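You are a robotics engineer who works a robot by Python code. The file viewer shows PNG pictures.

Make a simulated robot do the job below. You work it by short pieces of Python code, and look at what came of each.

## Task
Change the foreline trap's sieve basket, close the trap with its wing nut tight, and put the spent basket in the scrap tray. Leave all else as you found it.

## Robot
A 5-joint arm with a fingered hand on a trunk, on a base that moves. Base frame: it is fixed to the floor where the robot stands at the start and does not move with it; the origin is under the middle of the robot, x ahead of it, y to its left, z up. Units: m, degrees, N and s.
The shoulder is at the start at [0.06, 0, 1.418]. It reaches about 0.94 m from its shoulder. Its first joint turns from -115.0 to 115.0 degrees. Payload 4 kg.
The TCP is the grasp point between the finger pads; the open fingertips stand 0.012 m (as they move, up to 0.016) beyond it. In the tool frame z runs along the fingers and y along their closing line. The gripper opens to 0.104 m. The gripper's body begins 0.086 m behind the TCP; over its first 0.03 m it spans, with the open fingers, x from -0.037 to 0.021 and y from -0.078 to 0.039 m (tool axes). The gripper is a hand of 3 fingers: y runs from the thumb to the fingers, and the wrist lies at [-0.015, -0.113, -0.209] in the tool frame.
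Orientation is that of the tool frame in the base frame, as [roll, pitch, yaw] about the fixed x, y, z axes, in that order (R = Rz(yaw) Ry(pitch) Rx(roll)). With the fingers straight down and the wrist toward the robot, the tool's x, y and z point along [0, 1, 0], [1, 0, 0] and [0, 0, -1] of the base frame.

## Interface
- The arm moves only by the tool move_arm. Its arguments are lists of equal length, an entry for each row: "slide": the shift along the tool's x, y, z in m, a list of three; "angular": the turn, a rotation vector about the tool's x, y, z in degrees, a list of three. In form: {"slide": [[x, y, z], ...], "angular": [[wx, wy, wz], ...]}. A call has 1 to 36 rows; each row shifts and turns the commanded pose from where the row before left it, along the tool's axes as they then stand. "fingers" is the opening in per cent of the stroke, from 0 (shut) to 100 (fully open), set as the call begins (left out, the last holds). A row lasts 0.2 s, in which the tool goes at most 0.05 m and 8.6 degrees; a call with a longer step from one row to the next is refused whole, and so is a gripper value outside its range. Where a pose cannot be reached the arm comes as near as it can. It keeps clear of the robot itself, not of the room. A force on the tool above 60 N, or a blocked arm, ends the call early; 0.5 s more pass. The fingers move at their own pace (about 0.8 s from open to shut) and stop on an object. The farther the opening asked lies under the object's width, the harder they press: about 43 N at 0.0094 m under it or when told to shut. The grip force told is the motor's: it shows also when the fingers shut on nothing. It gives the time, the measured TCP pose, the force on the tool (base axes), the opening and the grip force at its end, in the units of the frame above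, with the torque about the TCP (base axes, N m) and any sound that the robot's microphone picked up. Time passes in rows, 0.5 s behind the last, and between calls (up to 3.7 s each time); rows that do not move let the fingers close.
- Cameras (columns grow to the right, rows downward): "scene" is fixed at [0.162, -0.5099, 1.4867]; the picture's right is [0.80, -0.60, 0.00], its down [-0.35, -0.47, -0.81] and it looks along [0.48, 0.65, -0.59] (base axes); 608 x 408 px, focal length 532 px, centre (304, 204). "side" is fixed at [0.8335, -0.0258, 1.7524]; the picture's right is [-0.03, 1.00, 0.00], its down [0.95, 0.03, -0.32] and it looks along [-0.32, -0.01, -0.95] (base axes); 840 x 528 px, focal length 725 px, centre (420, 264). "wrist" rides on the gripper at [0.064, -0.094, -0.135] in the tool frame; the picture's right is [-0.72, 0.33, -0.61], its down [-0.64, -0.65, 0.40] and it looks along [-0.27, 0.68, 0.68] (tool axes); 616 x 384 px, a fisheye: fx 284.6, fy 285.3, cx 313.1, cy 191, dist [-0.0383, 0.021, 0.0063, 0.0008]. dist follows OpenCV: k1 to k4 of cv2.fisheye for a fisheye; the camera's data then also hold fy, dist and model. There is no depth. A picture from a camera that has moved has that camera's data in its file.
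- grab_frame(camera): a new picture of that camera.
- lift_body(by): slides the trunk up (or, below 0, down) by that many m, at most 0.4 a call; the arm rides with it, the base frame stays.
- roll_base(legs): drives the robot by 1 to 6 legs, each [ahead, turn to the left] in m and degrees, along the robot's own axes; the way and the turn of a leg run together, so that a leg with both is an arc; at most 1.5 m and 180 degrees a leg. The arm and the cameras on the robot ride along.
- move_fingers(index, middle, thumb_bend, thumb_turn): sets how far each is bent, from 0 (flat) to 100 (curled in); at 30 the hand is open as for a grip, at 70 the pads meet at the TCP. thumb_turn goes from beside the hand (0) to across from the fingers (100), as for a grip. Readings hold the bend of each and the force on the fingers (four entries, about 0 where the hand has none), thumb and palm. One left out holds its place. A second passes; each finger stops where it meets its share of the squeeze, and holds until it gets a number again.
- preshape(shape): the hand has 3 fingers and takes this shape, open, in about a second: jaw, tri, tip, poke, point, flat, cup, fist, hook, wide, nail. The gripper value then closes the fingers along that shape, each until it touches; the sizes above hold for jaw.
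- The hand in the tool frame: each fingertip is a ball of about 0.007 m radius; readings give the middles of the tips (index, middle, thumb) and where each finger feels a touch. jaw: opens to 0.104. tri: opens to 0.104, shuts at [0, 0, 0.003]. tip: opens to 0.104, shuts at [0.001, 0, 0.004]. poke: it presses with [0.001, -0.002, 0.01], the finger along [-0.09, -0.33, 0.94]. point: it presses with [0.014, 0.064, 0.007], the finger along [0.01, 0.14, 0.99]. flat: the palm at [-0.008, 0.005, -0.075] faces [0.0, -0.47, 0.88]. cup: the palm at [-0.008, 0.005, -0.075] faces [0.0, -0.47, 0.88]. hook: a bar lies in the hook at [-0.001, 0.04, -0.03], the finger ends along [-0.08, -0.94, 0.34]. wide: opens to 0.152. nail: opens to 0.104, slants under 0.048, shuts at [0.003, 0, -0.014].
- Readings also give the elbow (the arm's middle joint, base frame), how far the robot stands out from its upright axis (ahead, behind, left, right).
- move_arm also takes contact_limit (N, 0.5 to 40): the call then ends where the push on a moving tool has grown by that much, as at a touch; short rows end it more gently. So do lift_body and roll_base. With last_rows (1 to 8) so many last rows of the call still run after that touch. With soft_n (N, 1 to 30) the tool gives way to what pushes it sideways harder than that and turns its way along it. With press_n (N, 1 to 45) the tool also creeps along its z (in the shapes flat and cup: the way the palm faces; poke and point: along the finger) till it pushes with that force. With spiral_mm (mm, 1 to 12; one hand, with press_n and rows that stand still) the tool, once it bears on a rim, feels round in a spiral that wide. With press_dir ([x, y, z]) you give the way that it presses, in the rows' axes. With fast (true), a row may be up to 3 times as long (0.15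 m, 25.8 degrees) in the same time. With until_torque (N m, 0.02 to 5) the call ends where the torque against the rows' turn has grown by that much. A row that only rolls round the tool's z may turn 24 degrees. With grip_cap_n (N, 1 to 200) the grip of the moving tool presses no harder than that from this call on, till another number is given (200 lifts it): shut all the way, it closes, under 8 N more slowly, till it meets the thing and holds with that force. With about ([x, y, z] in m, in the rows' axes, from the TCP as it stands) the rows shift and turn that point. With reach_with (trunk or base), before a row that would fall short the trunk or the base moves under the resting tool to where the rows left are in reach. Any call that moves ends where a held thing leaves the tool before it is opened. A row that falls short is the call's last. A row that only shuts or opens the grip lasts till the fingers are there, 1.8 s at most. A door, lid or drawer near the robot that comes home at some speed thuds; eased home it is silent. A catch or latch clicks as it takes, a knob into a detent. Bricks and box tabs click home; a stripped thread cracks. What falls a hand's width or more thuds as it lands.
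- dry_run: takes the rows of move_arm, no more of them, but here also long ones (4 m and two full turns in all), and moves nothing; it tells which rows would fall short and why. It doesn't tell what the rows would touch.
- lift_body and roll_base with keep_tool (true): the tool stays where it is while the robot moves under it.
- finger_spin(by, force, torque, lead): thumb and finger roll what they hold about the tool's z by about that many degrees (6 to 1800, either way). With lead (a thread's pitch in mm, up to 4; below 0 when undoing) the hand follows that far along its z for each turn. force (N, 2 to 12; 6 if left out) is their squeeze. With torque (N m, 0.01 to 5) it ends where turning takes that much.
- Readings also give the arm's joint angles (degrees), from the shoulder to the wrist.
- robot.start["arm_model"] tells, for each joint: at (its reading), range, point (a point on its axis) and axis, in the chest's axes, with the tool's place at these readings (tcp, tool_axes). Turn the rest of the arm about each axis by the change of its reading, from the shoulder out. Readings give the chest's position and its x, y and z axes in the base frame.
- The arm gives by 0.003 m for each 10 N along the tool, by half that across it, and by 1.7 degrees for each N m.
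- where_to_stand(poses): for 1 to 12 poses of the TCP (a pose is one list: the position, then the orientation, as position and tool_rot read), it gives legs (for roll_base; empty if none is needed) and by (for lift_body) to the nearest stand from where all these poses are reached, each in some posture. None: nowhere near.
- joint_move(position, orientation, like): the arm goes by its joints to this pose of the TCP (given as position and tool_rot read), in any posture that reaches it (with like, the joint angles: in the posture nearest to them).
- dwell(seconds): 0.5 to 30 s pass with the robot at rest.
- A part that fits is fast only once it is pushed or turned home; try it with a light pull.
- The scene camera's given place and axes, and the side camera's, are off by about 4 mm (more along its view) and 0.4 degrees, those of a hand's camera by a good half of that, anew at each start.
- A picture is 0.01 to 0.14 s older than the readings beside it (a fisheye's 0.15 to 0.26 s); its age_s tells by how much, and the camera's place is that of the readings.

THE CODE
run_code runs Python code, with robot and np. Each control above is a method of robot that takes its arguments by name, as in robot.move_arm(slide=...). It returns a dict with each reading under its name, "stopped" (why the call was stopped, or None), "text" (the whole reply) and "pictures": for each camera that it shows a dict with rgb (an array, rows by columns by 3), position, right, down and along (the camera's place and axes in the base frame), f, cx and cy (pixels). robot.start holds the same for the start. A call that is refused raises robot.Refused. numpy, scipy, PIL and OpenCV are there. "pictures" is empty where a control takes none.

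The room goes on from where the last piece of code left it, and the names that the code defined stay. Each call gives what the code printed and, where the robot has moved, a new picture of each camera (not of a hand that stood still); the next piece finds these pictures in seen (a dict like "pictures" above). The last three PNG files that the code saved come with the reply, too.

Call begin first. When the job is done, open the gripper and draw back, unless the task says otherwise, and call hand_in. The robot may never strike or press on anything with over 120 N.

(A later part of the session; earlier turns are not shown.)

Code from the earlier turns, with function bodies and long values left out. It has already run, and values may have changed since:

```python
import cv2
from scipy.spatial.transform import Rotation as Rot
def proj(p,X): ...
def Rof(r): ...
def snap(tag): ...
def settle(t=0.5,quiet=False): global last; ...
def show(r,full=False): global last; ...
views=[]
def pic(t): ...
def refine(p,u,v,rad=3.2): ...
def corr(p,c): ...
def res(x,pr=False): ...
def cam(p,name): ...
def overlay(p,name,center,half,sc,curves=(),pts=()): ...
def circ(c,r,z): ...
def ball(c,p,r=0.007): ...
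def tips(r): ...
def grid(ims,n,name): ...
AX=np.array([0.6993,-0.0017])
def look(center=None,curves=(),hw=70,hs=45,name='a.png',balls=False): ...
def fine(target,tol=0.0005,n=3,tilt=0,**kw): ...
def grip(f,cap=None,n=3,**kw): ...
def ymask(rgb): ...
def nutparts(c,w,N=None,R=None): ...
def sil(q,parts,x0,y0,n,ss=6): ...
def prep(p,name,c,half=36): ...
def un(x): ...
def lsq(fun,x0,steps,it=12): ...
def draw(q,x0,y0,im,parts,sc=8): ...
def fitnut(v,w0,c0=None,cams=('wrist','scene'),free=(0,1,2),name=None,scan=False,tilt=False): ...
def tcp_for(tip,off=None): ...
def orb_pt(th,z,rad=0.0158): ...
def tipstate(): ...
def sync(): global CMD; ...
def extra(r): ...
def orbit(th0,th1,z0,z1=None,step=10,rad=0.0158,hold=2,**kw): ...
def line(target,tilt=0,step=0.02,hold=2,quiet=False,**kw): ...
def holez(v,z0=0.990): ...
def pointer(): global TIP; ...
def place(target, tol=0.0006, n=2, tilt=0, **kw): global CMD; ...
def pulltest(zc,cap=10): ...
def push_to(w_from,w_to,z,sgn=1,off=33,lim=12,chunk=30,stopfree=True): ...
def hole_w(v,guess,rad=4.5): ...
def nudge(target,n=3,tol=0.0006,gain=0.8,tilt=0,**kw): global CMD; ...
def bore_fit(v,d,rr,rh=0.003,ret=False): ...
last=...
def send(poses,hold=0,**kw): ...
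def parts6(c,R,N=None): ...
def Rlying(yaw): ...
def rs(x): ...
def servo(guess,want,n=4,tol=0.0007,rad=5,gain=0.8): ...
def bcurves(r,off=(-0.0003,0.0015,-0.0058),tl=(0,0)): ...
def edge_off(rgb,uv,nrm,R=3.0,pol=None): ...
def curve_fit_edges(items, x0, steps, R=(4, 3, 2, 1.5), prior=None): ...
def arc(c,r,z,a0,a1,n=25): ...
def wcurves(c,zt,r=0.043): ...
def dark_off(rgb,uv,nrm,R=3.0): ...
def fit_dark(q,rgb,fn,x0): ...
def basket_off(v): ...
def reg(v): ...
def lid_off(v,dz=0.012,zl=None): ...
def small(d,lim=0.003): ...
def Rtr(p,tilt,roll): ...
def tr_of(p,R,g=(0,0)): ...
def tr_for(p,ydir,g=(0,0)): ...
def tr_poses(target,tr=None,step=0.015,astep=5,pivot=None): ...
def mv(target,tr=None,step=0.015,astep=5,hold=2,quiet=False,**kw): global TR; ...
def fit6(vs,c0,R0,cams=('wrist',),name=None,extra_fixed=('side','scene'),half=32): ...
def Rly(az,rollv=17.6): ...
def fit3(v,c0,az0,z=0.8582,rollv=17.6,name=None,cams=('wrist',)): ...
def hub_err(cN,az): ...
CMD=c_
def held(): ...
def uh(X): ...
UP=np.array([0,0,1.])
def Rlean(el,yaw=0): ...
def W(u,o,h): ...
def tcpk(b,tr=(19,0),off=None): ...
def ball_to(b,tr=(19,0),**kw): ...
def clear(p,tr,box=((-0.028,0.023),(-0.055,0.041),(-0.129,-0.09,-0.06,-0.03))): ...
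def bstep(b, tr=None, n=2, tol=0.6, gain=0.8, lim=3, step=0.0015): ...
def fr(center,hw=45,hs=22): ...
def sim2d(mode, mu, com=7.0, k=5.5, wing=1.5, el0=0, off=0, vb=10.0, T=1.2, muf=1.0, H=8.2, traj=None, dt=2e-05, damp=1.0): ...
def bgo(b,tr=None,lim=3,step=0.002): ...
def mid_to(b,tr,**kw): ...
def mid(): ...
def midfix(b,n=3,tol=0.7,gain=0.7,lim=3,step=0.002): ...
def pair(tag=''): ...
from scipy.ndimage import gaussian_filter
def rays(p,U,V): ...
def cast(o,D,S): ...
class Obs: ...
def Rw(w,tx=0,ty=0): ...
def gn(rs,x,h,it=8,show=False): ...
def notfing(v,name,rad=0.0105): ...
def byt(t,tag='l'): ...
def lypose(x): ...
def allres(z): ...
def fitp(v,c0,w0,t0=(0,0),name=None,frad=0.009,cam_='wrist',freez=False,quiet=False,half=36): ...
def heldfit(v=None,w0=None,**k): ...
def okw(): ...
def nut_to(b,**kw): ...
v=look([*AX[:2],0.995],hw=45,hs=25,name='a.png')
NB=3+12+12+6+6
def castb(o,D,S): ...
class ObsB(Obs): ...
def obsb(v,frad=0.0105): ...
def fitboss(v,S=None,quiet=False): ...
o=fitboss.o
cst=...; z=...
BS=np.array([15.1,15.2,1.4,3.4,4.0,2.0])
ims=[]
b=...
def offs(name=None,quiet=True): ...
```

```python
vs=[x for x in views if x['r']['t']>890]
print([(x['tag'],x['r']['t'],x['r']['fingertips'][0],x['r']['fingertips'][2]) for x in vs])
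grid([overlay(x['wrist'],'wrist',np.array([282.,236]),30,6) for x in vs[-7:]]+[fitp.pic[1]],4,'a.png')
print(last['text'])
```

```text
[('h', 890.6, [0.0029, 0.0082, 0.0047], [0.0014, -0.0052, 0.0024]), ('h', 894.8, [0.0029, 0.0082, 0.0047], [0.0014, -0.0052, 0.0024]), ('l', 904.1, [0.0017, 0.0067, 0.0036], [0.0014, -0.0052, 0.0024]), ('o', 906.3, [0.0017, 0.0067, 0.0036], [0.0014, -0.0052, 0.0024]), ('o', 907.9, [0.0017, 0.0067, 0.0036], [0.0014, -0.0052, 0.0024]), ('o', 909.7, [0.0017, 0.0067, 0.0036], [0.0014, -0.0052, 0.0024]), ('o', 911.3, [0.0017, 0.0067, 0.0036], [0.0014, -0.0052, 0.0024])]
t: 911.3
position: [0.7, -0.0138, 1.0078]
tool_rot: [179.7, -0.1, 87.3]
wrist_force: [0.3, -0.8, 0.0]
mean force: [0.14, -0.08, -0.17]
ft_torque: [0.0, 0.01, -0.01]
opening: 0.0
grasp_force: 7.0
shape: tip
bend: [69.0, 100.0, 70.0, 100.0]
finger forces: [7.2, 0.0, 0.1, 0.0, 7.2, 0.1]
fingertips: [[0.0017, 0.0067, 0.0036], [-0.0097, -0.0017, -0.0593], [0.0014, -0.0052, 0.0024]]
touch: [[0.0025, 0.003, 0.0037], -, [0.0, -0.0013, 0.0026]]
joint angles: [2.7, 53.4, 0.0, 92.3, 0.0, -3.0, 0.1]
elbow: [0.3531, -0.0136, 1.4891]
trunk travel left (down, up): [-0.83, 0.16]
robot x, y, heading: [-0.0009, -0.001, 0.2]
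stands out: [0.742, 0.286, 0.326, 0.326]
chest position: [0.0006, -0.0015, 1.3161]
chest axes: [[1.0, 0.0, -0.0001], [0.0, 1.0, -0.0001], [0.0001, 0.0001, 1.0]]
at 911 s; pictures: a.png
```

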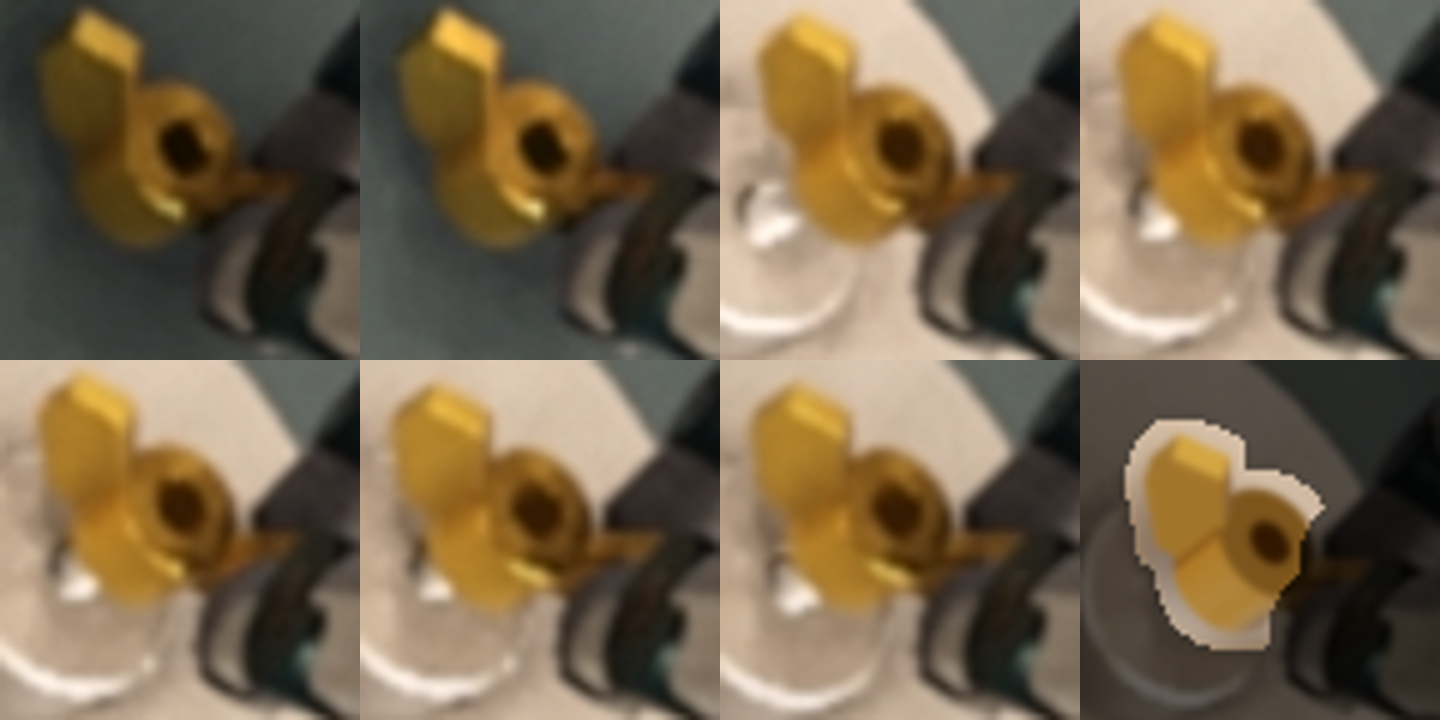

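```python
def trunk(by,lim=2.5):
    global CMD
    z0=last['chest position'][2]
    r=robot.lift_body(by=by,contact_limit=lim);show(r);dz=r['chest position'][2]-z0
    CMD=(CMD[0]+UP*dz,CMD[1]);print('   trunk moved %.4f'%dz);return r
offs.pics=[]
trunk(-0.004);settle(0.6,quiet=True);offs()
grid([p[1] for p in offs.pics],4,'a.png')
```

```text
t 912.0 pos [0.7003, -0.0147, 1.0039] rot [179.8, -0.1, 87.3] F [-0.9, 0.6, -1.1] T [-0.02, 0.02, 0.02] open 0.0 g 7.0 ff [7.3, 0.0, 0.0, 0.0, 7.2, 0.0] STOP: None
   > touch: [[0.0024, 0.0031, 0.004], -, [0.0013, -0.0012, 0.0029]]
   trunk moved -0.0038
t 912.6 tcp [0.7002, -0.0147, 1.0039] base z 0.9875 top-boss [2.8 0.6] base-boss [2.1 0.2] lean [3.6 2. ] w 92 F [0.1, -0.32, -0.2]
at 913 s; pictures: scene, wrist, side, a.png
```

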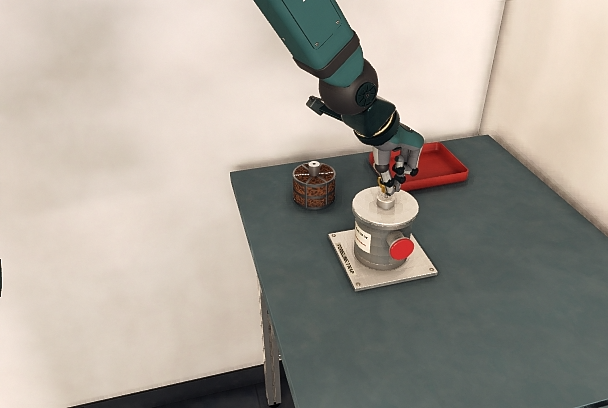

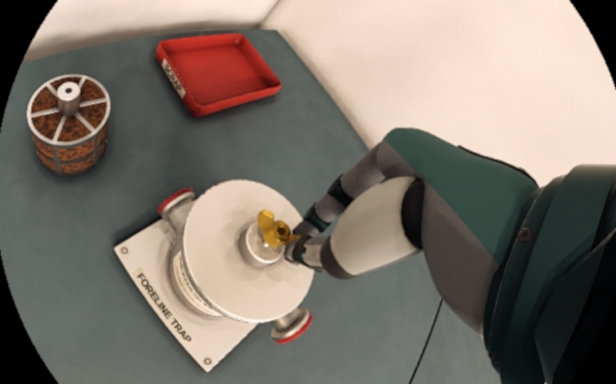

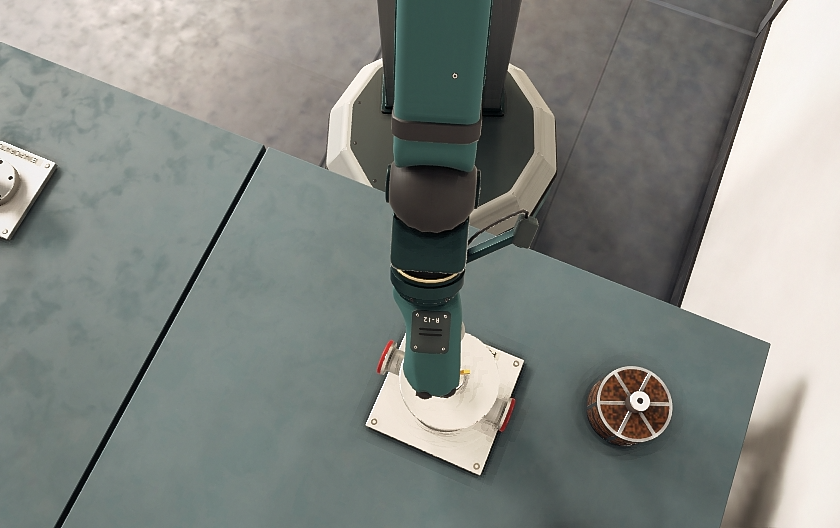

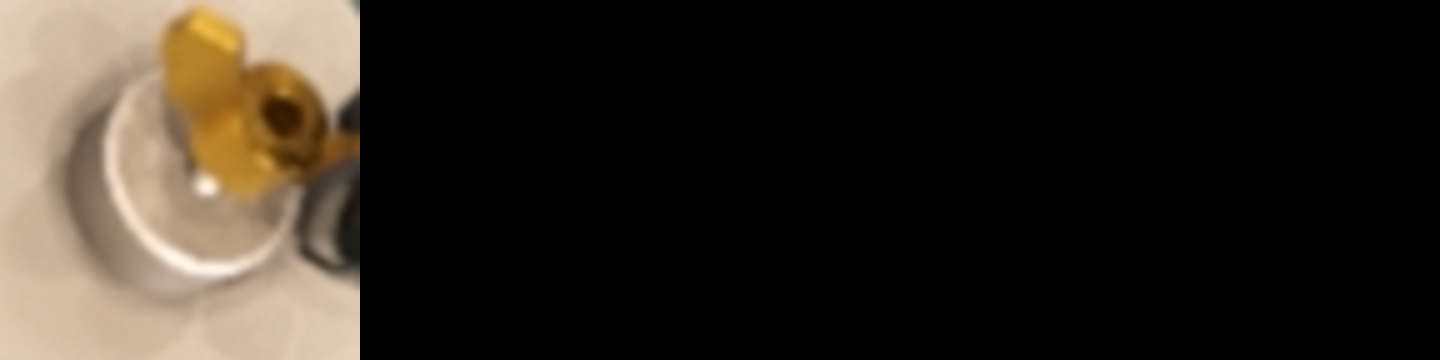

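```python
from scipy.ndimage import map_coordinates
from scipy.optimize import least_squares
def fitlid(v,rfix=None,z=0.9628):
    q=cam(v['wrist'],'wrist');g=v['wrist']['rgb'].astype(float).mean(-1);pts=[];c=np.array(AX[:2],float)
    kf=notfing(v,'wrist',0.013)
    for a in np.radians(np.arange(0,360,4)):
        rr=np.linspace(0.050,0.062,49);X=np.stack([c[0]+rr*np.cos(a),c[1]+rr*np.sin(a),np.full(49,z)],1);u=proj(q,X)
        if not kf(u[[0,24,-1],0],u[[0,24,-1],1]).all(): continue
        s=map_coordinates(g,[u[:,1],u[:,0]],order=1);hi,lo=s[:10].mean(),s[-10:].mean()
        if hi-lo<55 or s[:10].std()>8 or s[-10:].std()>8 or hi<150 or lo<70: continue
        if np.dot([np.cos(a),np.sin(a)],(np.array(q['position'])[:2]-c))>0.02: continue
        j=np.where((s[:-1]>(hi+lo)/2)&(s[1:]<=(hi+lo)/2))[0]
        if len(j)!=1: continue
        j=j[0];r=rr[j]+(rr[1]-rr[0])*(s[j]-(hi+lo)/2)/(s[j]-s[j+1]);pts.append(c+r*np.array([np.cos(a),np.sin(a)]))
    pts=np.array(pts)*1000
    f=least_squares(lambda x:np.linalg.norm(pts-x[:2],axis=1)-(rfix or x[2]),np.r_[c*1000,56.],loss='soft_l1',f_scale=0.2)
    return f.x,len(pts),np.std(f.fun)
for x in [views[i] for i in (0,6,12,32,33)]+[x for x in views if x['r']['t']>900]:
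    l=fitlid(x);l2=fitlid(x,56.0);b=fitboss(x,quiet=True)
    print(x['r']['t'],x['r']['position'],'lid',l[0].round(2),l[1],'%.2f'%l[2],'fix',l2[0][:2].round(2),'boss',(b[:2]*1000).round(2),'cam-tcp',(Rof(x['r']).T@(np.array(x['wrist']['position'])-x['r']['position'])*1000).round(1))
```

```text
7.5 [0.7009, -0.0069, 1.0421] lid [700.02  -2.58  55.12] 33 0.41 fix [699.    -2.36] boss [699.95  -2.34] cam-tcp [  65.2  -94.1 -136.4]
24.7 [0.699, -0.0029, 1.0389] lid [699.57  -1.46  55.35] 25 0.12 fix [698.8   -0.81] boss [699.72  -1.41] cam-tcp [  65.3  -94.2 -137.6]
44.0 [0.7004, -0.0029, 1.0267] lid [699.4   -2.44  55.44] 32 0.19 fix [698.76  -2.37] boss [700.01  -2.49] cam-tcp [  64.7  -95.7 -137.1]
263.2 [0.6917, -0.0114, 1.0416] lid [698.9   -2.88  55.16] 41 0.35 fix [697.96  -2.55] boss [699.47  -3.03] cam-tcp [  64.2  -96.2 -135.1]
271.8 [0.691, -0.0115, 1.061] lid [700.37  -1.79  55.21] 28 0.13 fix [699.46  -0.91] boss [700.76  -1.87] cam-tcp [  65.2  -94.6 -136.7]
904.1 [0.6947, -0.0141, 1.0198] lid [699.88  -1.3   54.91] 31 0.14 fix [698.63  -0.99] boss [700.34  -1.33] cam-tcp [  63.7  -93.7 -135.3]
906.3 [0.6978, -0.0145, 1.0081] lid [700.33  -0.8   55.19] 30 0.18 fix [699.41  -0.51] boss [700.83  -0.88] cam-tcp [  64.4  -93.6 -137.1]
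907.9 [0.6978, -0.0145, 1.0081] lid [700.36  -0.8   55.2 ] 30 0.18 fix [699.44  -0.5 ] boss [700.83  -0.87] cam-tcp [  64.4  -93.6 -137.1]
909.7 [0.6978, -0.0145, 1.0081] lid [700.33  -0.79  55.2 ] 30 0.18 fix [699.42  -0.51] boss [700.82  -0.88] cam-tcp [  64.4  -93.6 -137.1]
911.3 [0.7, -0.0138, 1.0078] lid [700.22   0.27  55.1 ] 23 0.16 fix [699.26   0.23] boss [700.73   0.21] cam-tcp [  65.   -94.4 -136.2]
912.6 [0.7002, -0.0147, 1.0039] lid [701.04  -1.68  55.37] 29 0.14 fix [700.3   -1.43] boss [699.3   -1.75] cam-tcp [  65.   -94.6 -137.9]
at 913 s; pictures: none, as the robot has not moved
```

```python
def axis_w(v): return np.r_[(fitlid(v)[0][:2]+[0.42,-0.05])/1000,0.978]
def offs():
    v=snap('o');c,R,w=heldfit(v,quiet=True);b=axis_w(v);top=c+R[:,2]*0.01135
    q=cam(v['wrist'],'wrist')
    print('t',last['t'],'tcp',last['position'],'base z %.4f'%c[2],'top-axis',((top-b)[:2]*1000).round(1),'lean',np.degrees(np.arcsin(R[:2,2])).round(1),'w %.0f'%w,'bore px',proj(q,top)[0].round(1),'F',last.get('mean force'),'T',last['ft_torque'])
    offs.pics.append(overlay(v['wrist'],'wrist',np.array([276.,238]),36,5));offs.v=v
    return (top-b)[:2]
offs.pics=[]
offs()
for by in (-0.002,-0.002,-0.0015):
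    r=trunk(by,2.0);settle(0.8,quiet=True);offs()
    if r['stopped'] or last['mean force'][2]>0.7: break
grid(offs.pics,4,'a.png')
```

```text
t 912.6 tcp [0.7002, -0.0147, 1.0039] base z 0.9875 top-axis [0.7 0.5] lean [2.9 2.5] w 92 bore px [281.2 231.1] F [0.1, -0.32, -0.2] T [-0.01, 0.0, 0.0]
t 913.3 pos [0.6999, -0.0133, 1.0025] rot [179.7, -0.1, 87.3] F [0.9, 0.7, 0.5] T [0.05, 0.01, -0.01] open 0.0 g 7.4 ff [7.4, 0.0, 0.1, 0.1, 7.3, 0.0] STOP: None
   > touch: [[0.0026, 0.0025, 0.0039], -, [0.0007, -0.0012, 0.0032]]
   trunk moved 0.0000
t 914.1 tcp [0.6999, -0.0133, 1.0026] base z 0.9862 top-axis [0.2 0.7] lean [4.5 1. ] w 93 bore px [281.3 231.1] F [-0.18, -0.12, -0.18] T [-0.02, 0.04, 0.04]
t 914.8 pos [0.7002, -0.0147, 1.0007] rot [179.7, -0.1, 87.3] F [-0.2, 0.3, -1.1] T [-0.02, 0.01, 0.01] open 0.0 g 6.8 ff [7.3, 0.0, 0.0, 0.0, 7.3, 0.0] STOP: None
   > touch: [[0.0024, 0.0035, 0.0043], -, [0.0014, -0.0011, 0.0033]]
   trunk moved -0.0020
t 915.6 tcp [0.7002, -0.0147, 1.0007] base z 0.9843 top-axis [0.1 0.8] lean [8.  1.8] w 95 bore px [281.3 230.9] F [-0.13, 0.25, -0.23] T [0.05, 0.02, 0.0]
t 916.2 pos [0.7001, -0.0135, 0.9993] rot [179.7, -0.1, 87.2] F [0.0, -0.3, -0.8] T [-0.03, 0.02, -0.03] open 0.0 g 6.8 ff [7.4, 0.0, 0.0, 0.0, 7.3, 0.0] STOP: None
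   > touch: [[0.002, 0.0031, 0.0044], -, [0.001, -0.0007, 0.0028]]
   trunk moved 0.0000
t 917.0 tcp [0.6998, -0.0138, 0.999] base z 0.9826 top-axis [ 0.1 -0. ] lean [1.1 6. ] w 88 bore px [281.6 231.7] F [-0.35, -1.0, 0.06] T [0.02, 0.01, 0.07]
at 917 s; pictures: scene, wrist, side, a.png
```

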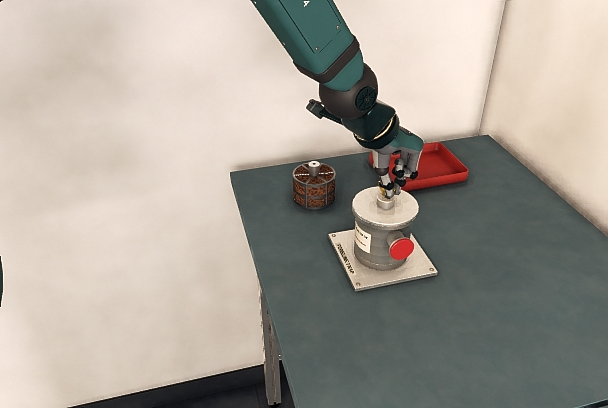

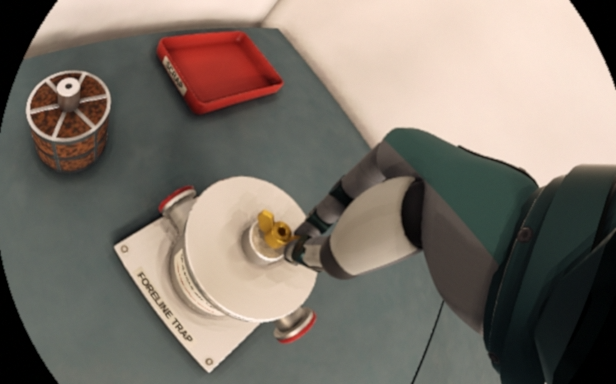

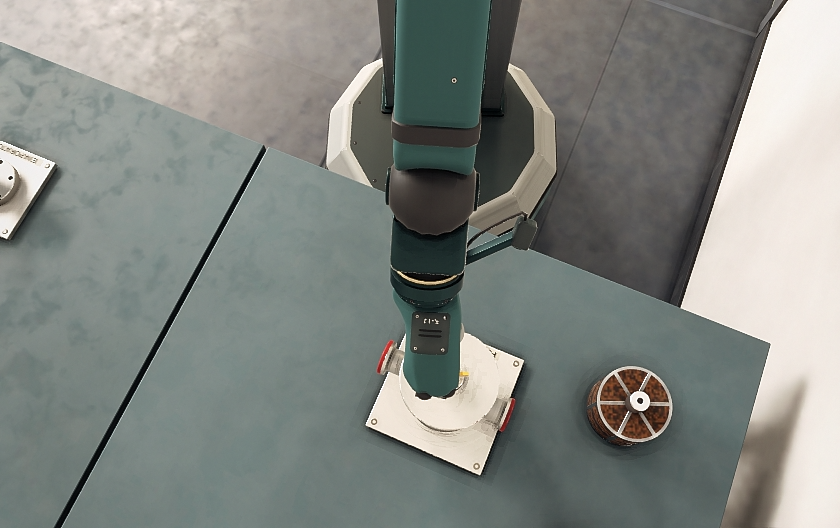

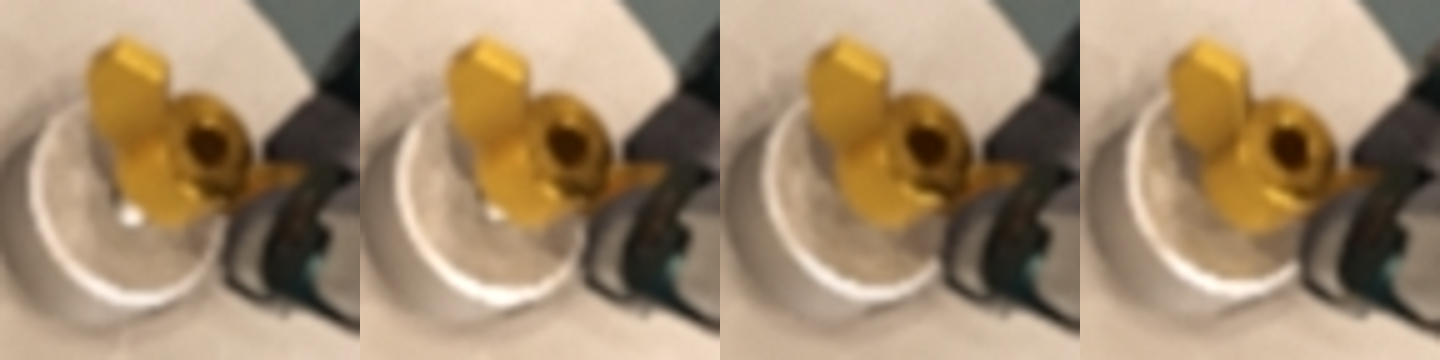

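```python
CMD=(CMD[0]-UP*0.0037,CMD[1])
def trunk(by,lim=2.5):
    global CMD
    r=robot.lift_body(by=by,contact_limit=lim);show(r)
    if not r['stopped']: CMD=(CMD[0]+UP*by,CMD[1])
    else: sync()
    return r
offs.pics=[]
for by in (-0.001,-0.001,-0.001):
    r=trunk(by,2.5);settle(1.0,quiet=True);offs()
    if r['stopped'] or last['mean force'][2]>0.6: break
grid(offs.pics,4,'a.png');print(CMD[0],last['text'])
```

```text
t 917.8 pos [0.7, -0.0151, 0.9983] rot [179.8, 0.0, 87.2] F [-0.7, -1.2, -2.8] T [0.01, -0.02, 0.03] open 0.0 g 6.9 ff [6.9, 0.1, 0.0, 0.1, 7.0, 0.0] STOP: the force on the tool changed by as much as was asked; the commanded pose is now the measured one
   > touch: [[0.001, 0.0018, 0.0032], -, [0.0024, -0.0012, 0.0029]]
   > stopped: the force on the tool changed by as much as was asked; the commanded pose is now the measured one
t 918.8 tcp [0.7001, -0.0149, 0.9984] base z 0.9820 top-axis [-0.4 -0.4] lean [0.6 2.2] w 90 bore px [282.1 232. ] F [-0.43, -0.91, -2.47] T [0.0, -0.02, 0.02]
[ 0.7    -0.0151  0.9983] t: 918.8
position: [0.7001, -0.0149, 0.9984]
tool_rot: [179.7, 0.0, 87.2]
wrist_force: [-0.3, -0.3, -2.7]
mean force: [-0.43, -0.91, -2.47]
ft_torque: [0.0, -0.02, 0.02]
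opening: 0.0
grasp_force: 6.9
shape: tip
bend: [70.0, 100.0, 70.0, 100.0]
finger forces: [6.3, 0.0, 0.1, 0.0, 7.0, 0.0]
fingertips: [[0.0011, 0.0075, 0.0042], [-0.0097, -0.0017, -0.0593], [0.0011, -0.0072, 0.0029]]
touch: [[0.0011, 0.0023, 0.0046], -, [0.0017, -0.0006, 0.0029]]
joint angles: [2.7, 53.4, 0.0, 92.4, 0.0, -3.0, 0.1]
elbow: [0.3541, -0.0158, 1.4783]
trunk travel left (down, up): [-0.82, 0.17]
robot x, y, heading: [-0.0009, -0.001, 0.2]
stands out: [0.742, 0.286, 0.326, 0.326]
chest position: [-0.0003, -0.0001, 1.3063]
chest axes: [[1.0, 0.0001, -0.0002], [-0.0001, 1.0, 0.0], [0.0002, 0.0, 1.0]]
at 919 s; pictures: scene, wrist, side, a.png
```

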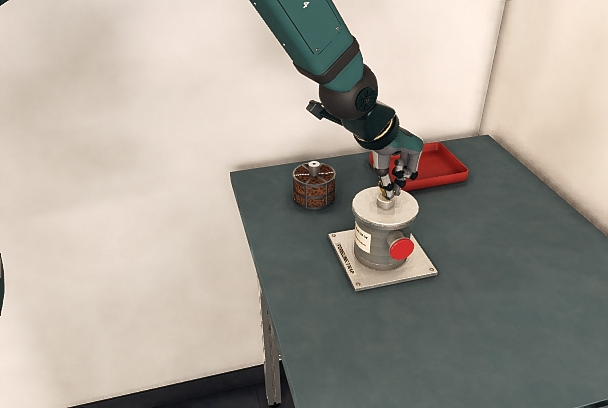

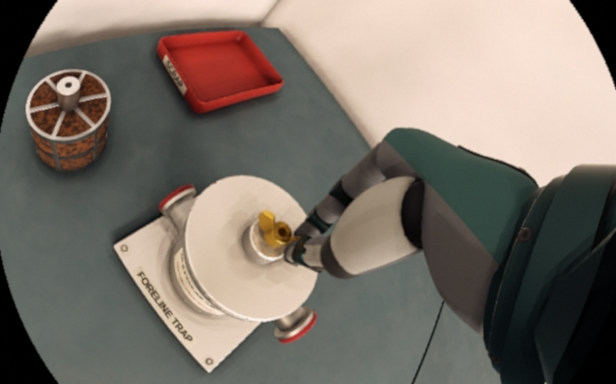

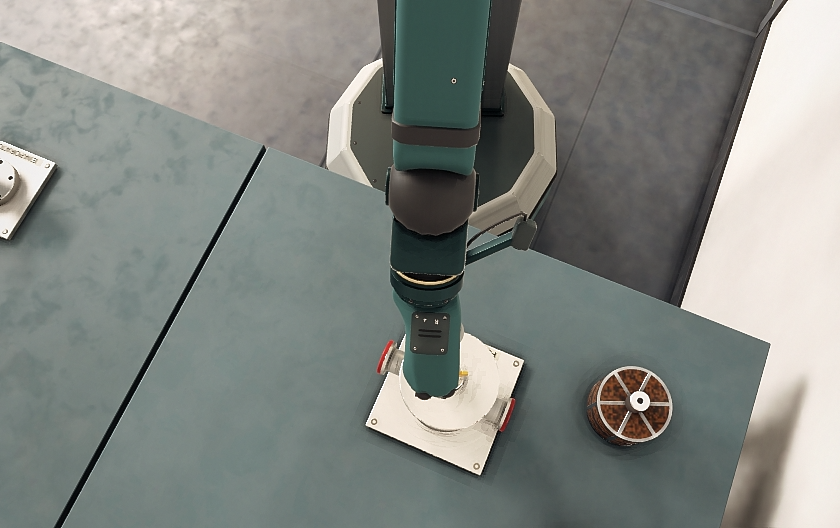

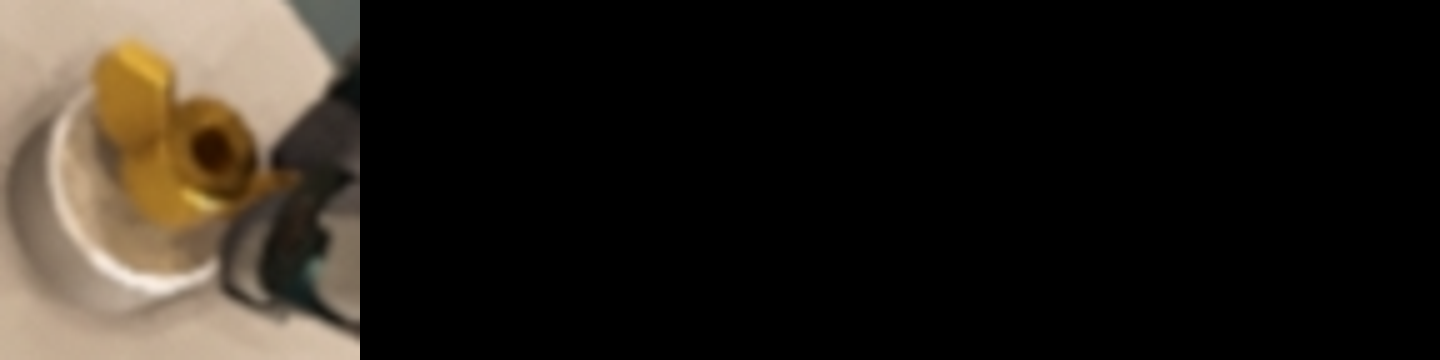

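```python
offs.pics=[]
trunk(-0.001,4);settle(0.8);offs()
p0=CMD[0].copy();d=np.array([0,-0.0145,0])
for a in (-8,-16):
    dd=Rot.from_rotvec([0,0,np.radians(a)]).as_matrix()@d-d
    mv(p0+dd,step=0.001,hold=4,contact_limit=6)
offs()
grip(16,cap=7,n=6);settle(0.6)
v=look([*AX[:2],0.99],hw=40,hs=25,name='b.png')
grid(offs.pics,4,'a.png')
```

```text
t 919.3 pos [0.7001, -0.0149, 0.9982] rot [179.7, 0.0, 87.2] F [-1.2, -0.6, -0.5] T [-0.02, 0.04, 0.0] open 0.0 g 7.6 ff [6.5, 0.0, 0.0, 0.0, 7.1, 0.0] STOP: None
   > touch: [[0.0011, 0.0018, 0.0042], -, [0.0004, -0.0004, 0.0024]]
t 920.1 pos [0.7001, -0.0149, 0.9981] rot [179.7, 0.0, 87.2] F [0.0, -0.4, 0.4] T [0.04, 0.0, -0.01] open 0.0 g 6.9 ff [6.6, 0.0, 0.0, 0.1, 7.1, 0.0] STOP: None
   > mean force: [-0.57, -0.73, -0.2]
   > touch: [[0.0015, 0.0027, 0.0039], -, [0.0006, -0.0011, 0.0031]]
t 920.1 tcp [0.7001, -0.0149, 0.9981] base z 0.9817 top-axis [-0.4 -0.5] lean [0.2 0.2] w 90 bore px [282.1 231.9] F [-0.57, -0.73, -0.2] T [0.04, 0.0, -0.01]
t 921.7 pos [0.698, -0.0149, 0.9972] rot [179.6, -0.1, 87.1] F [2.5, -1.4, -0.6] T [0.03, -0.05, 0.0] open 0.0 g 7.3 ff [8.9, 0.1, 0.0, 0.0, 5.8, 0.0] STOP: None
   > mean force: [3.23, -1.51, -0.35]
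   > touch: [[0.0005, 0.0028, 0.0039], -, [0.0013, 0.0001, 0.0034]]
t 923.3 pos [0.6972, -0.0149, 0.9982] rot [179.6, -0.1, 87.1] F [3.5, -0.7, -0.1] T [0.0, -0.03, -0.05] open 0.0 g 6.5 ff [9.1, 0.1, 0.1, 0.1, 5.9, 0.0] STOP: None
   > mean force: [3.52, -1.43, -0.03]
   > touch: [[0.0011, 0.003, 0.0042], -, [-0.0001, 0.0005, 0.0034]]
t 923.3 tcp [0.6972, -0.0149, 0.9982] base z 0.9818 top-axis [-0.6 -0.4] lean [2.8 0.5] w 86 bore px [284.4 228.3] F [3.52, -1.43, -0.03] T [0.0, -0.03, -0.05]
t 925.3 pos [0.6942, -0.0137, 0.9981] rot [179.7, -0.2, 87.3] F [0.1, -0.9, -0.5] T [0.0, -0.04, 0.01] open 0.0179 g 0.0 ff [0.0, 0.0, 0.0, 0.0, 0.0, 0.0] STOP: None
   > mean force: [0.65, -0.2, 0.12]
   tips [[-0.0002, 0.0167, 0.004], [-0.0089, -0.0037, -0.0476], [-0.0007, -0.0165, 0.0035]] [63.0, 93.0, 64.0, 100.0]
t 925.9 pos [0.6942, -0.0137, 0.9981] rot [179.7, -0.2, 87.3] F [0.0, 0.3, 0.7] T [0.0, -0.05, 0.02] open 0.0179 g 0.0 ff [0.1, 0.0, 0.0, 0.0, 0.0, 0.0] STOP: None
   > mean force: [-0.37, -0.06, -0.11]
at 926 s; pictures: scene, wrist, side, b.png, a.png
```

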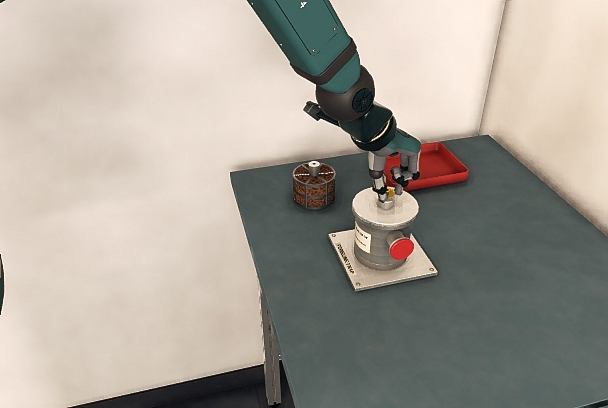

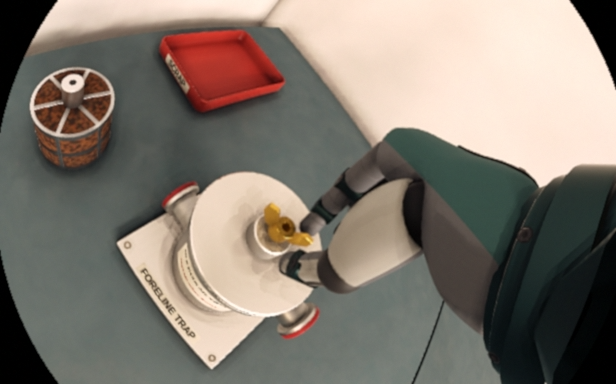

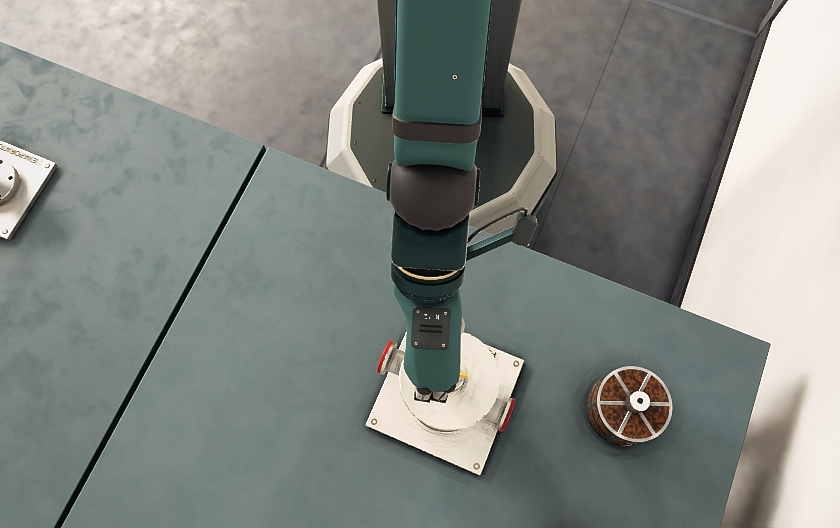

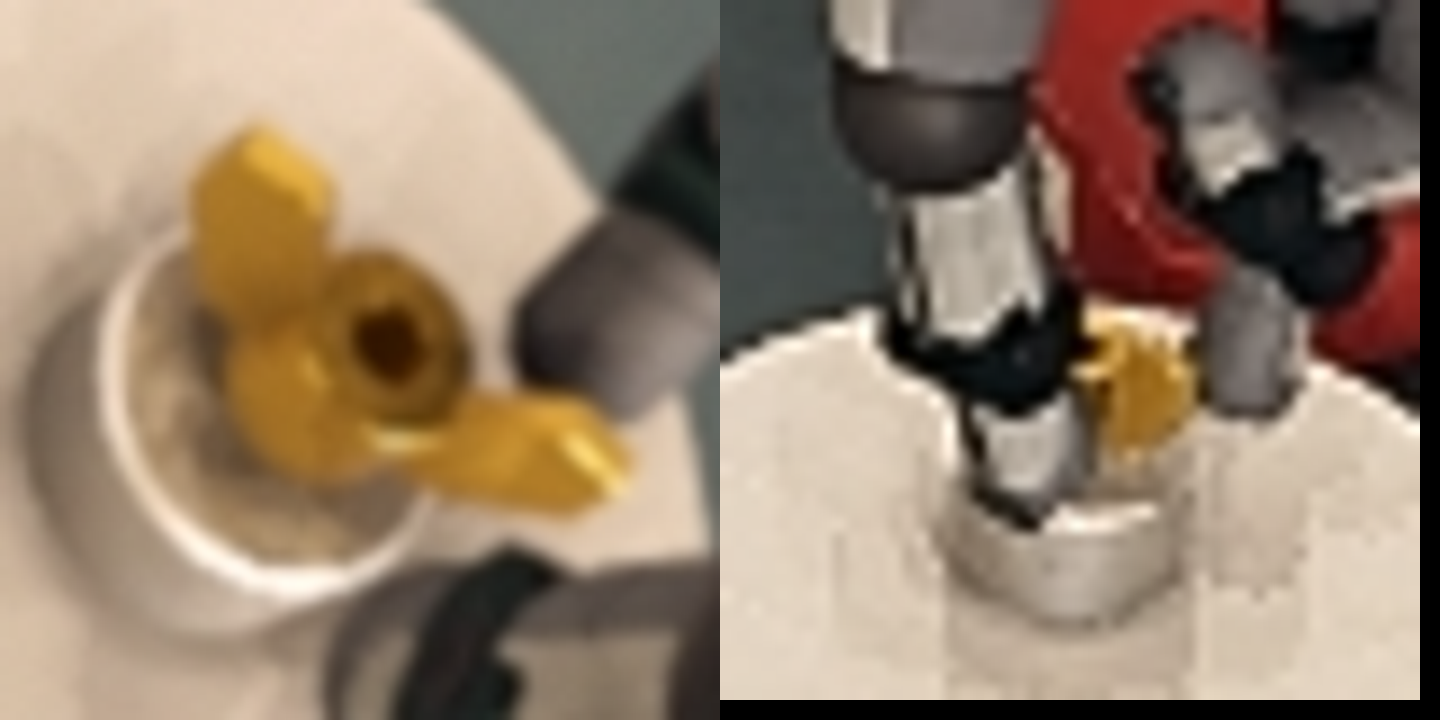

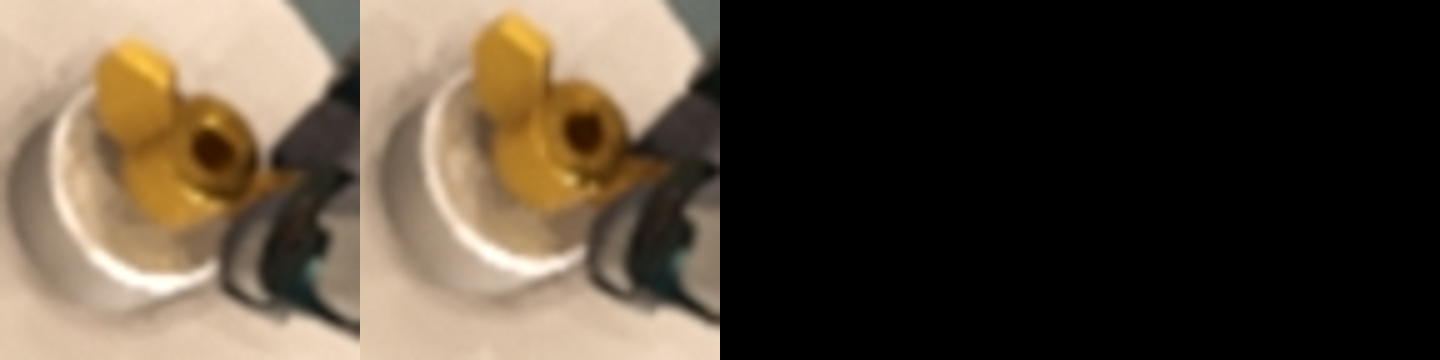

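```python
mv(CMD[0]+UP*0.03,step=0.006,contact_limit=3)
grip(72,cap=200,n=5);TIP=np.array(last['fingertips'][0]);print(TIP)
def measure(w0,z0,tag='m'):
    line([0.692,-0.011,1.04],quiet=True,hold=3);settle(0.5,quiet=True)
    v=snap(tag);w1=fitnut(v,w0,c0=[*AX[:2],z0],cams=('wrist',),free=(0,1),scan=True)[0]
    c,R,w=fitp(v,[*AX[:2],z0],w1,quiet=True);b=axis_w(v);top=c+R[:,2]*0.01135
    o=np.array(cam(v['wrist'],'wrist')['position']);d=top-o;s=((b[:2]-o[:2])@d[:2])/(d[:2]@d[:2]);X=o+d*s
    print('   w %.1f  top z on axis %.4f  side err %.1f mm'%(w%180,X[2],np.linalg.norm(X[:2]-b[:2])*1000));measure.v=v
    return w%180,X[2]
for i in (0,6,12,32,33):
    x=views[i];z0=0.978 if i<20 else 0.982;c,R,w=fitp(x,[*AX[:2],z0],[69,69,75,117,117][(0,6,12,32,33).index(i)],quiet=True);b=axis_w(x);top=c+R[:,2]*0.01135
    o=np.array(cam(x['wrist'],'wrist')['position']);d=top-o;s=((b[:2]-o[:2])@d[:2])/(d[:2]@d[:2]);print(i,'ref top z %.4f'%(o+d*s)[2])
w,zt=measure(86,0.982);WT=[w]
push_to(w,w-360,0.9945,sgn=-1,lim=9,chunk=45)
w,zt=measure(w,0.981)
grid([overlay(measure.v['wrist'],'wrist',np.array([*AX[:2],0.988]),36,8)],1,'a.png')
```

```text
t 927.7 pos [0.6929, -0.0149, 1.0275] rot [179.8, -0.1, 87.2] F [0.0, -1.1, -0.2] T [0.01, -0.02, 0.03] open 0.0179 g 0.1 ff [0.1, 0.1, 0.0, 0.0, 0.0, 0.1] STOP: None
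   > mean force: [-0.28, -0.01, 0.22]
t 929.5 pos [0.6929, -0.0149, 1.0275] rot [179.7, -0.1, 87.2] F [-0.4, 0.0, -0.7] T [0.01, -0.01, 0.02] open 0.0757 g 0.1 ff [0.0, 0.0, 0.0, 0.1, 0.0, 0.0] STOP: None
   > mean force: [-0.02, -0.17, 0.19]
   tips [[-0.0005, 0.0442, 0.004], [-0.0088, -0.0023, -0.0474], [-0.0004, -0.0451, 0.0022]] [41.0, 93.0, 41.0, 100.0]
[-0.0005  0.0442  0.004 ]
0 ref top z 0.9887
6 ref top z 0.9892
12 ref top z 0.9895
32 ref top z 0.9925
33 ref top z 0.9926
nut w 84.6 base [ 0.6991 -0.0018  0.982 ] cost 18.0 
   w 87.3  top z on axis 0.9929  side err 0.7 mm
start [148.0321   0.0157   0.9965] None
cmd 111 tip th 118.3 r 0.0177 z 0.9933 F [-1.15 -0.09  0.55] Mz 0.019 ff 1.1 tip [-0.0002, 0.0431, 0.0042] ['touch: [[-0.0002, 0.052, -0.0028], -, -]']
cmd 68 tip th 67.6 r 0.0189 z 0.9953 F [-1.67  1.06 -0.57] Mz 0.037 ff 1.8 tip [0.0001, 0.0475, 0.004] ['touch: [[-0.0045, 0.054, 0.0021], -, -]']
cmd 24 tip th 32.9 r 0.0155 z 0.9939 F [-0.96  2.36  0.18] Mz 0.039 ff 2.8 tip [-0.0007, 0.0443, 0.0042] ['touch: [[-0.0056, 0.0442, 0.0044], -, -]']
cmd 340 tip th 344.7 r 0.0160 z 0.9959 F [0.96 2.57 0.24] Mz 0.044 ff 2.7 tip [-0.0004, 0.0446, 0.0037] ['touch: [[-0.0039, 0.0413, 0.0036], -, -]']
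cmd 296 tip th 293.8 r 0.0160 z 0.9940 F [ 2.24  1.08 -0.05] Mz 0.040 ff 2.2 tip [-0.0004, 0.0446, 0.0037] ['touch: [[0.0004, 0.0392, 0.0036], -, -]']
cmd 252 tip th 249.0 r 0.0163 z 0.9941 F [ 2.46 -1.11 -0.51] Mz 0.044 ff 2.2 tip [0.0004, 0.0438, 0.0041] ['touch: [[0.0044, 0.0399, 0.002], -, -]']
cmd 208 tip th 209.5 r 0.0180 z 0.9931 F [ 1.17 -2.15  0.57] Mz 0.044 ff 2.3 tip [-0.0005, 0.0445, 0.005] ['touch: [[0.0053, 0.0424, -0.0007], -, -]']
cmd 164 tip th 171.6 r 0.0175 z 0.9948 F [-0.48 -3.28 -0.28] Mz 0.058 ff 2.8 tip [-0.0002, 0.0439, 0.0035] ['touch: [[0.004, 0.0502, 0.0026], -, -]']
cmd 120 tip th 124.0 r 0.0184 z 0.9952 F [-2.02 -0.92 -0.59] Mz 0.040 ff 2.3 tip [0.0005, 0.0443, 0.0034] ['touch: [[0.0032, 0.0505, 0.0014], -, -]']
cmd 140 tip th 138.0 r 0.0175 z 0.9955 F [-0.12 -0.1   0.17] Mz 0.003 ff 0.1 tip [-0.0001, 0.0452, 0.0043] []
nut w 89.5 base [ 0.7012 -0.0028  0.981 ] cost 17.5 
   w 91.2  top z on axis 0.9919  side err 0.6 mm
at 956 s; pictures: scene, wrist, side, a.png
```

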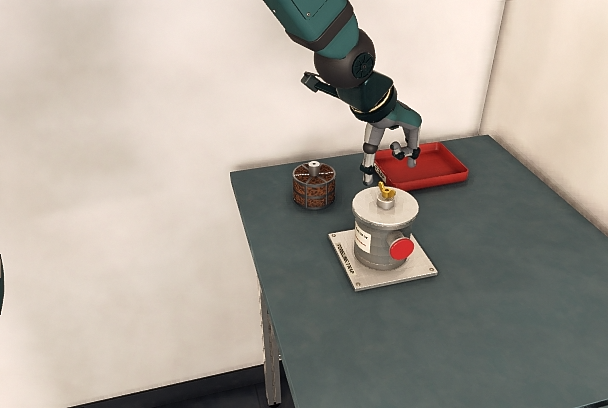

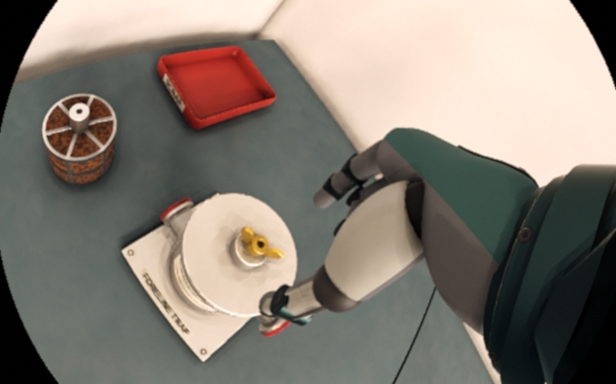

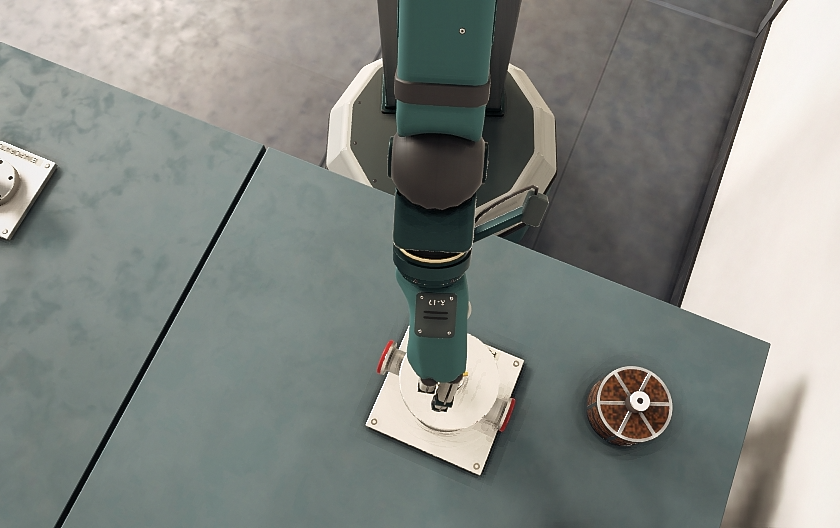

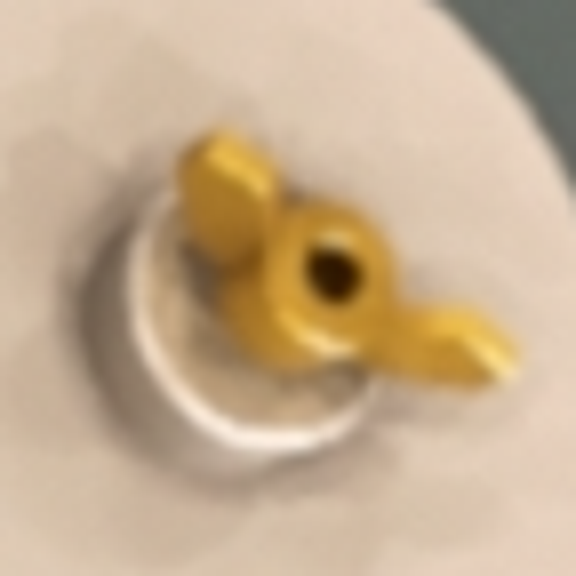

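```python
push_to(w,w-720,0.9932,sgn=-1,lim=8,chunk=60)
w,zt=measure(w,0.979)
grid([overlay(measure.v['wrist'],'wrist',np.array([*AX[:2],0.988]),36,8)],1,'a.png')
```

```text
start [156.4897   0.0165   0.9948] None
cmd 101 tip th 114.1 r 0.0166 z 0.9938 F [-2.6  -0.67  0.39] Mz 0.044 ff 2.7 tip [0.0, 0.044, 0.0038] ['touch: [[-0.0011, 0.0507, -0.0008], -, -]']
cmd 43 tip th 50.9 r 0.0181 z 0.9930 F [-0.75  2.33  0.06] Mz 0.037 ff 2.4 tip [0.0001, 0.0449, 0.004] ['touch: [[-0.0061, 0.0481, 0.0035], -, -]']
cmd 345 tip th 352.8 r 0.0163 z 0.9940 F [ 0.69  2.34 -0.39] Mz 0.039 ff 2.6 tip [-0.0011, 0.0441, 0.0037] ['touch: [[-0.0054, 0.0419, 0.0043], -, -]']
cmd 287 tip th 285.8 r 0.0155 z 0.9949 F [2.8  0.8  0.21] Mz 0.045 ff 2.4 tip [-0.0011, 0.0441, 0.0037] ['touch: [[0.0002, 0.0396, 0.0038], -, -]']
cmd 229 tip th 226.4 r 0.0166 z 0.9926 F [ 2.   -1.3  -0.16] Mz 0.039 ff 1.9 tip [-0.0003, 0.0439, 0.0041] ['touch: [[0.0051, 0.0405, 0.0012], -, -]']
cmd 171 tip th 173.2 r 0.0184 z 0.9945 F [-0.12 -2.57  0.4 ] Mz 0.047 ff 2.4 tip [-0.0001, 0.0437, 0.0035] ['touch: [[0.0052, 0.0487, 0.0017], -, -]']
cmd 113 tip th 116.1 r 0.0166 z 0.9943 F [-2.36 -1.22  0.19] Mz 0.044 ff 2.4 tip [0.0, 0.0449, 0.0041] ['touch: [[0.0007, 0.0522, -0.0006], -, -]']
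cmd 55 tip th 51.0 r 0.0192 z 0.9939 F [-1.07  1.92 -0.6 ] Mz 0.039 ff 2.4 tip [-0.0004, 0.046, 0.004] ['touch: [[-0.0055, 0.0495, 0.0034], -, -]']
cmd 357 tip th 5.1 r 0.0159 z 0.9935 F [0.38 2.8  0.71] Mz 0.044 ff 2.3 tip [0.0003, 0.0452, 0.0034] ['touch: [[-0.005, 0.0425, 0.0037], -, -]']
cmd 298 tip th 304.3 r 0.0141 z 0.9955 F [ 2.48  1.52 -0.61] Mz 0.041 ff 2.5 tip [0.0003, 0.0452, 0.0034] ['touch: [[-0.0014, 0.0394, 0.0035], -, -]']
cmd 240 tip th 240.2 r 0.0162 z 0.9956 F [ 1.89 -1.33  0.43] Mz 0.037 ff 2.3 tip [-0.0004, 0.044, 0.004] ['touch: [[0.0035, 0.0406, 0.0028], -, -]']
cmd 182 tip th 180.3 r 0.0177 z 0.9933 F [ 0.04 -2.75  0.53] Mz 0.049 ff 2.5 tip [0.0001, 0.0428, 0.0039] ['touch: [[0.0066, 0.0439, -0.001], -, -]']
cmd 124 tip th 129.4 r 0.0170 z 0.9923 F [-2.45 -1.12 -0.15] Mz 0.044 ff 2.5 tip [0.0009, 0.0443, 0.0039] ['touch: [[0.0049, 0.0515, 0.0037], -, -]']
cmd 144 tip th 141.0 r 0.0161 z 0.9927 F [-0.13  0.06  0.33] Mz 0.001 ff 0.1 tip [0.0005, 0.0444, 0.0042] []
nut w 98.1 base [ 0.7001 -0.001   0.979 ] cost 18.8 
   w 100.0  top z on axis 0.9902  side err 0.6 mm
at 994 s; pictures: scene, wrist, side, a.png
```

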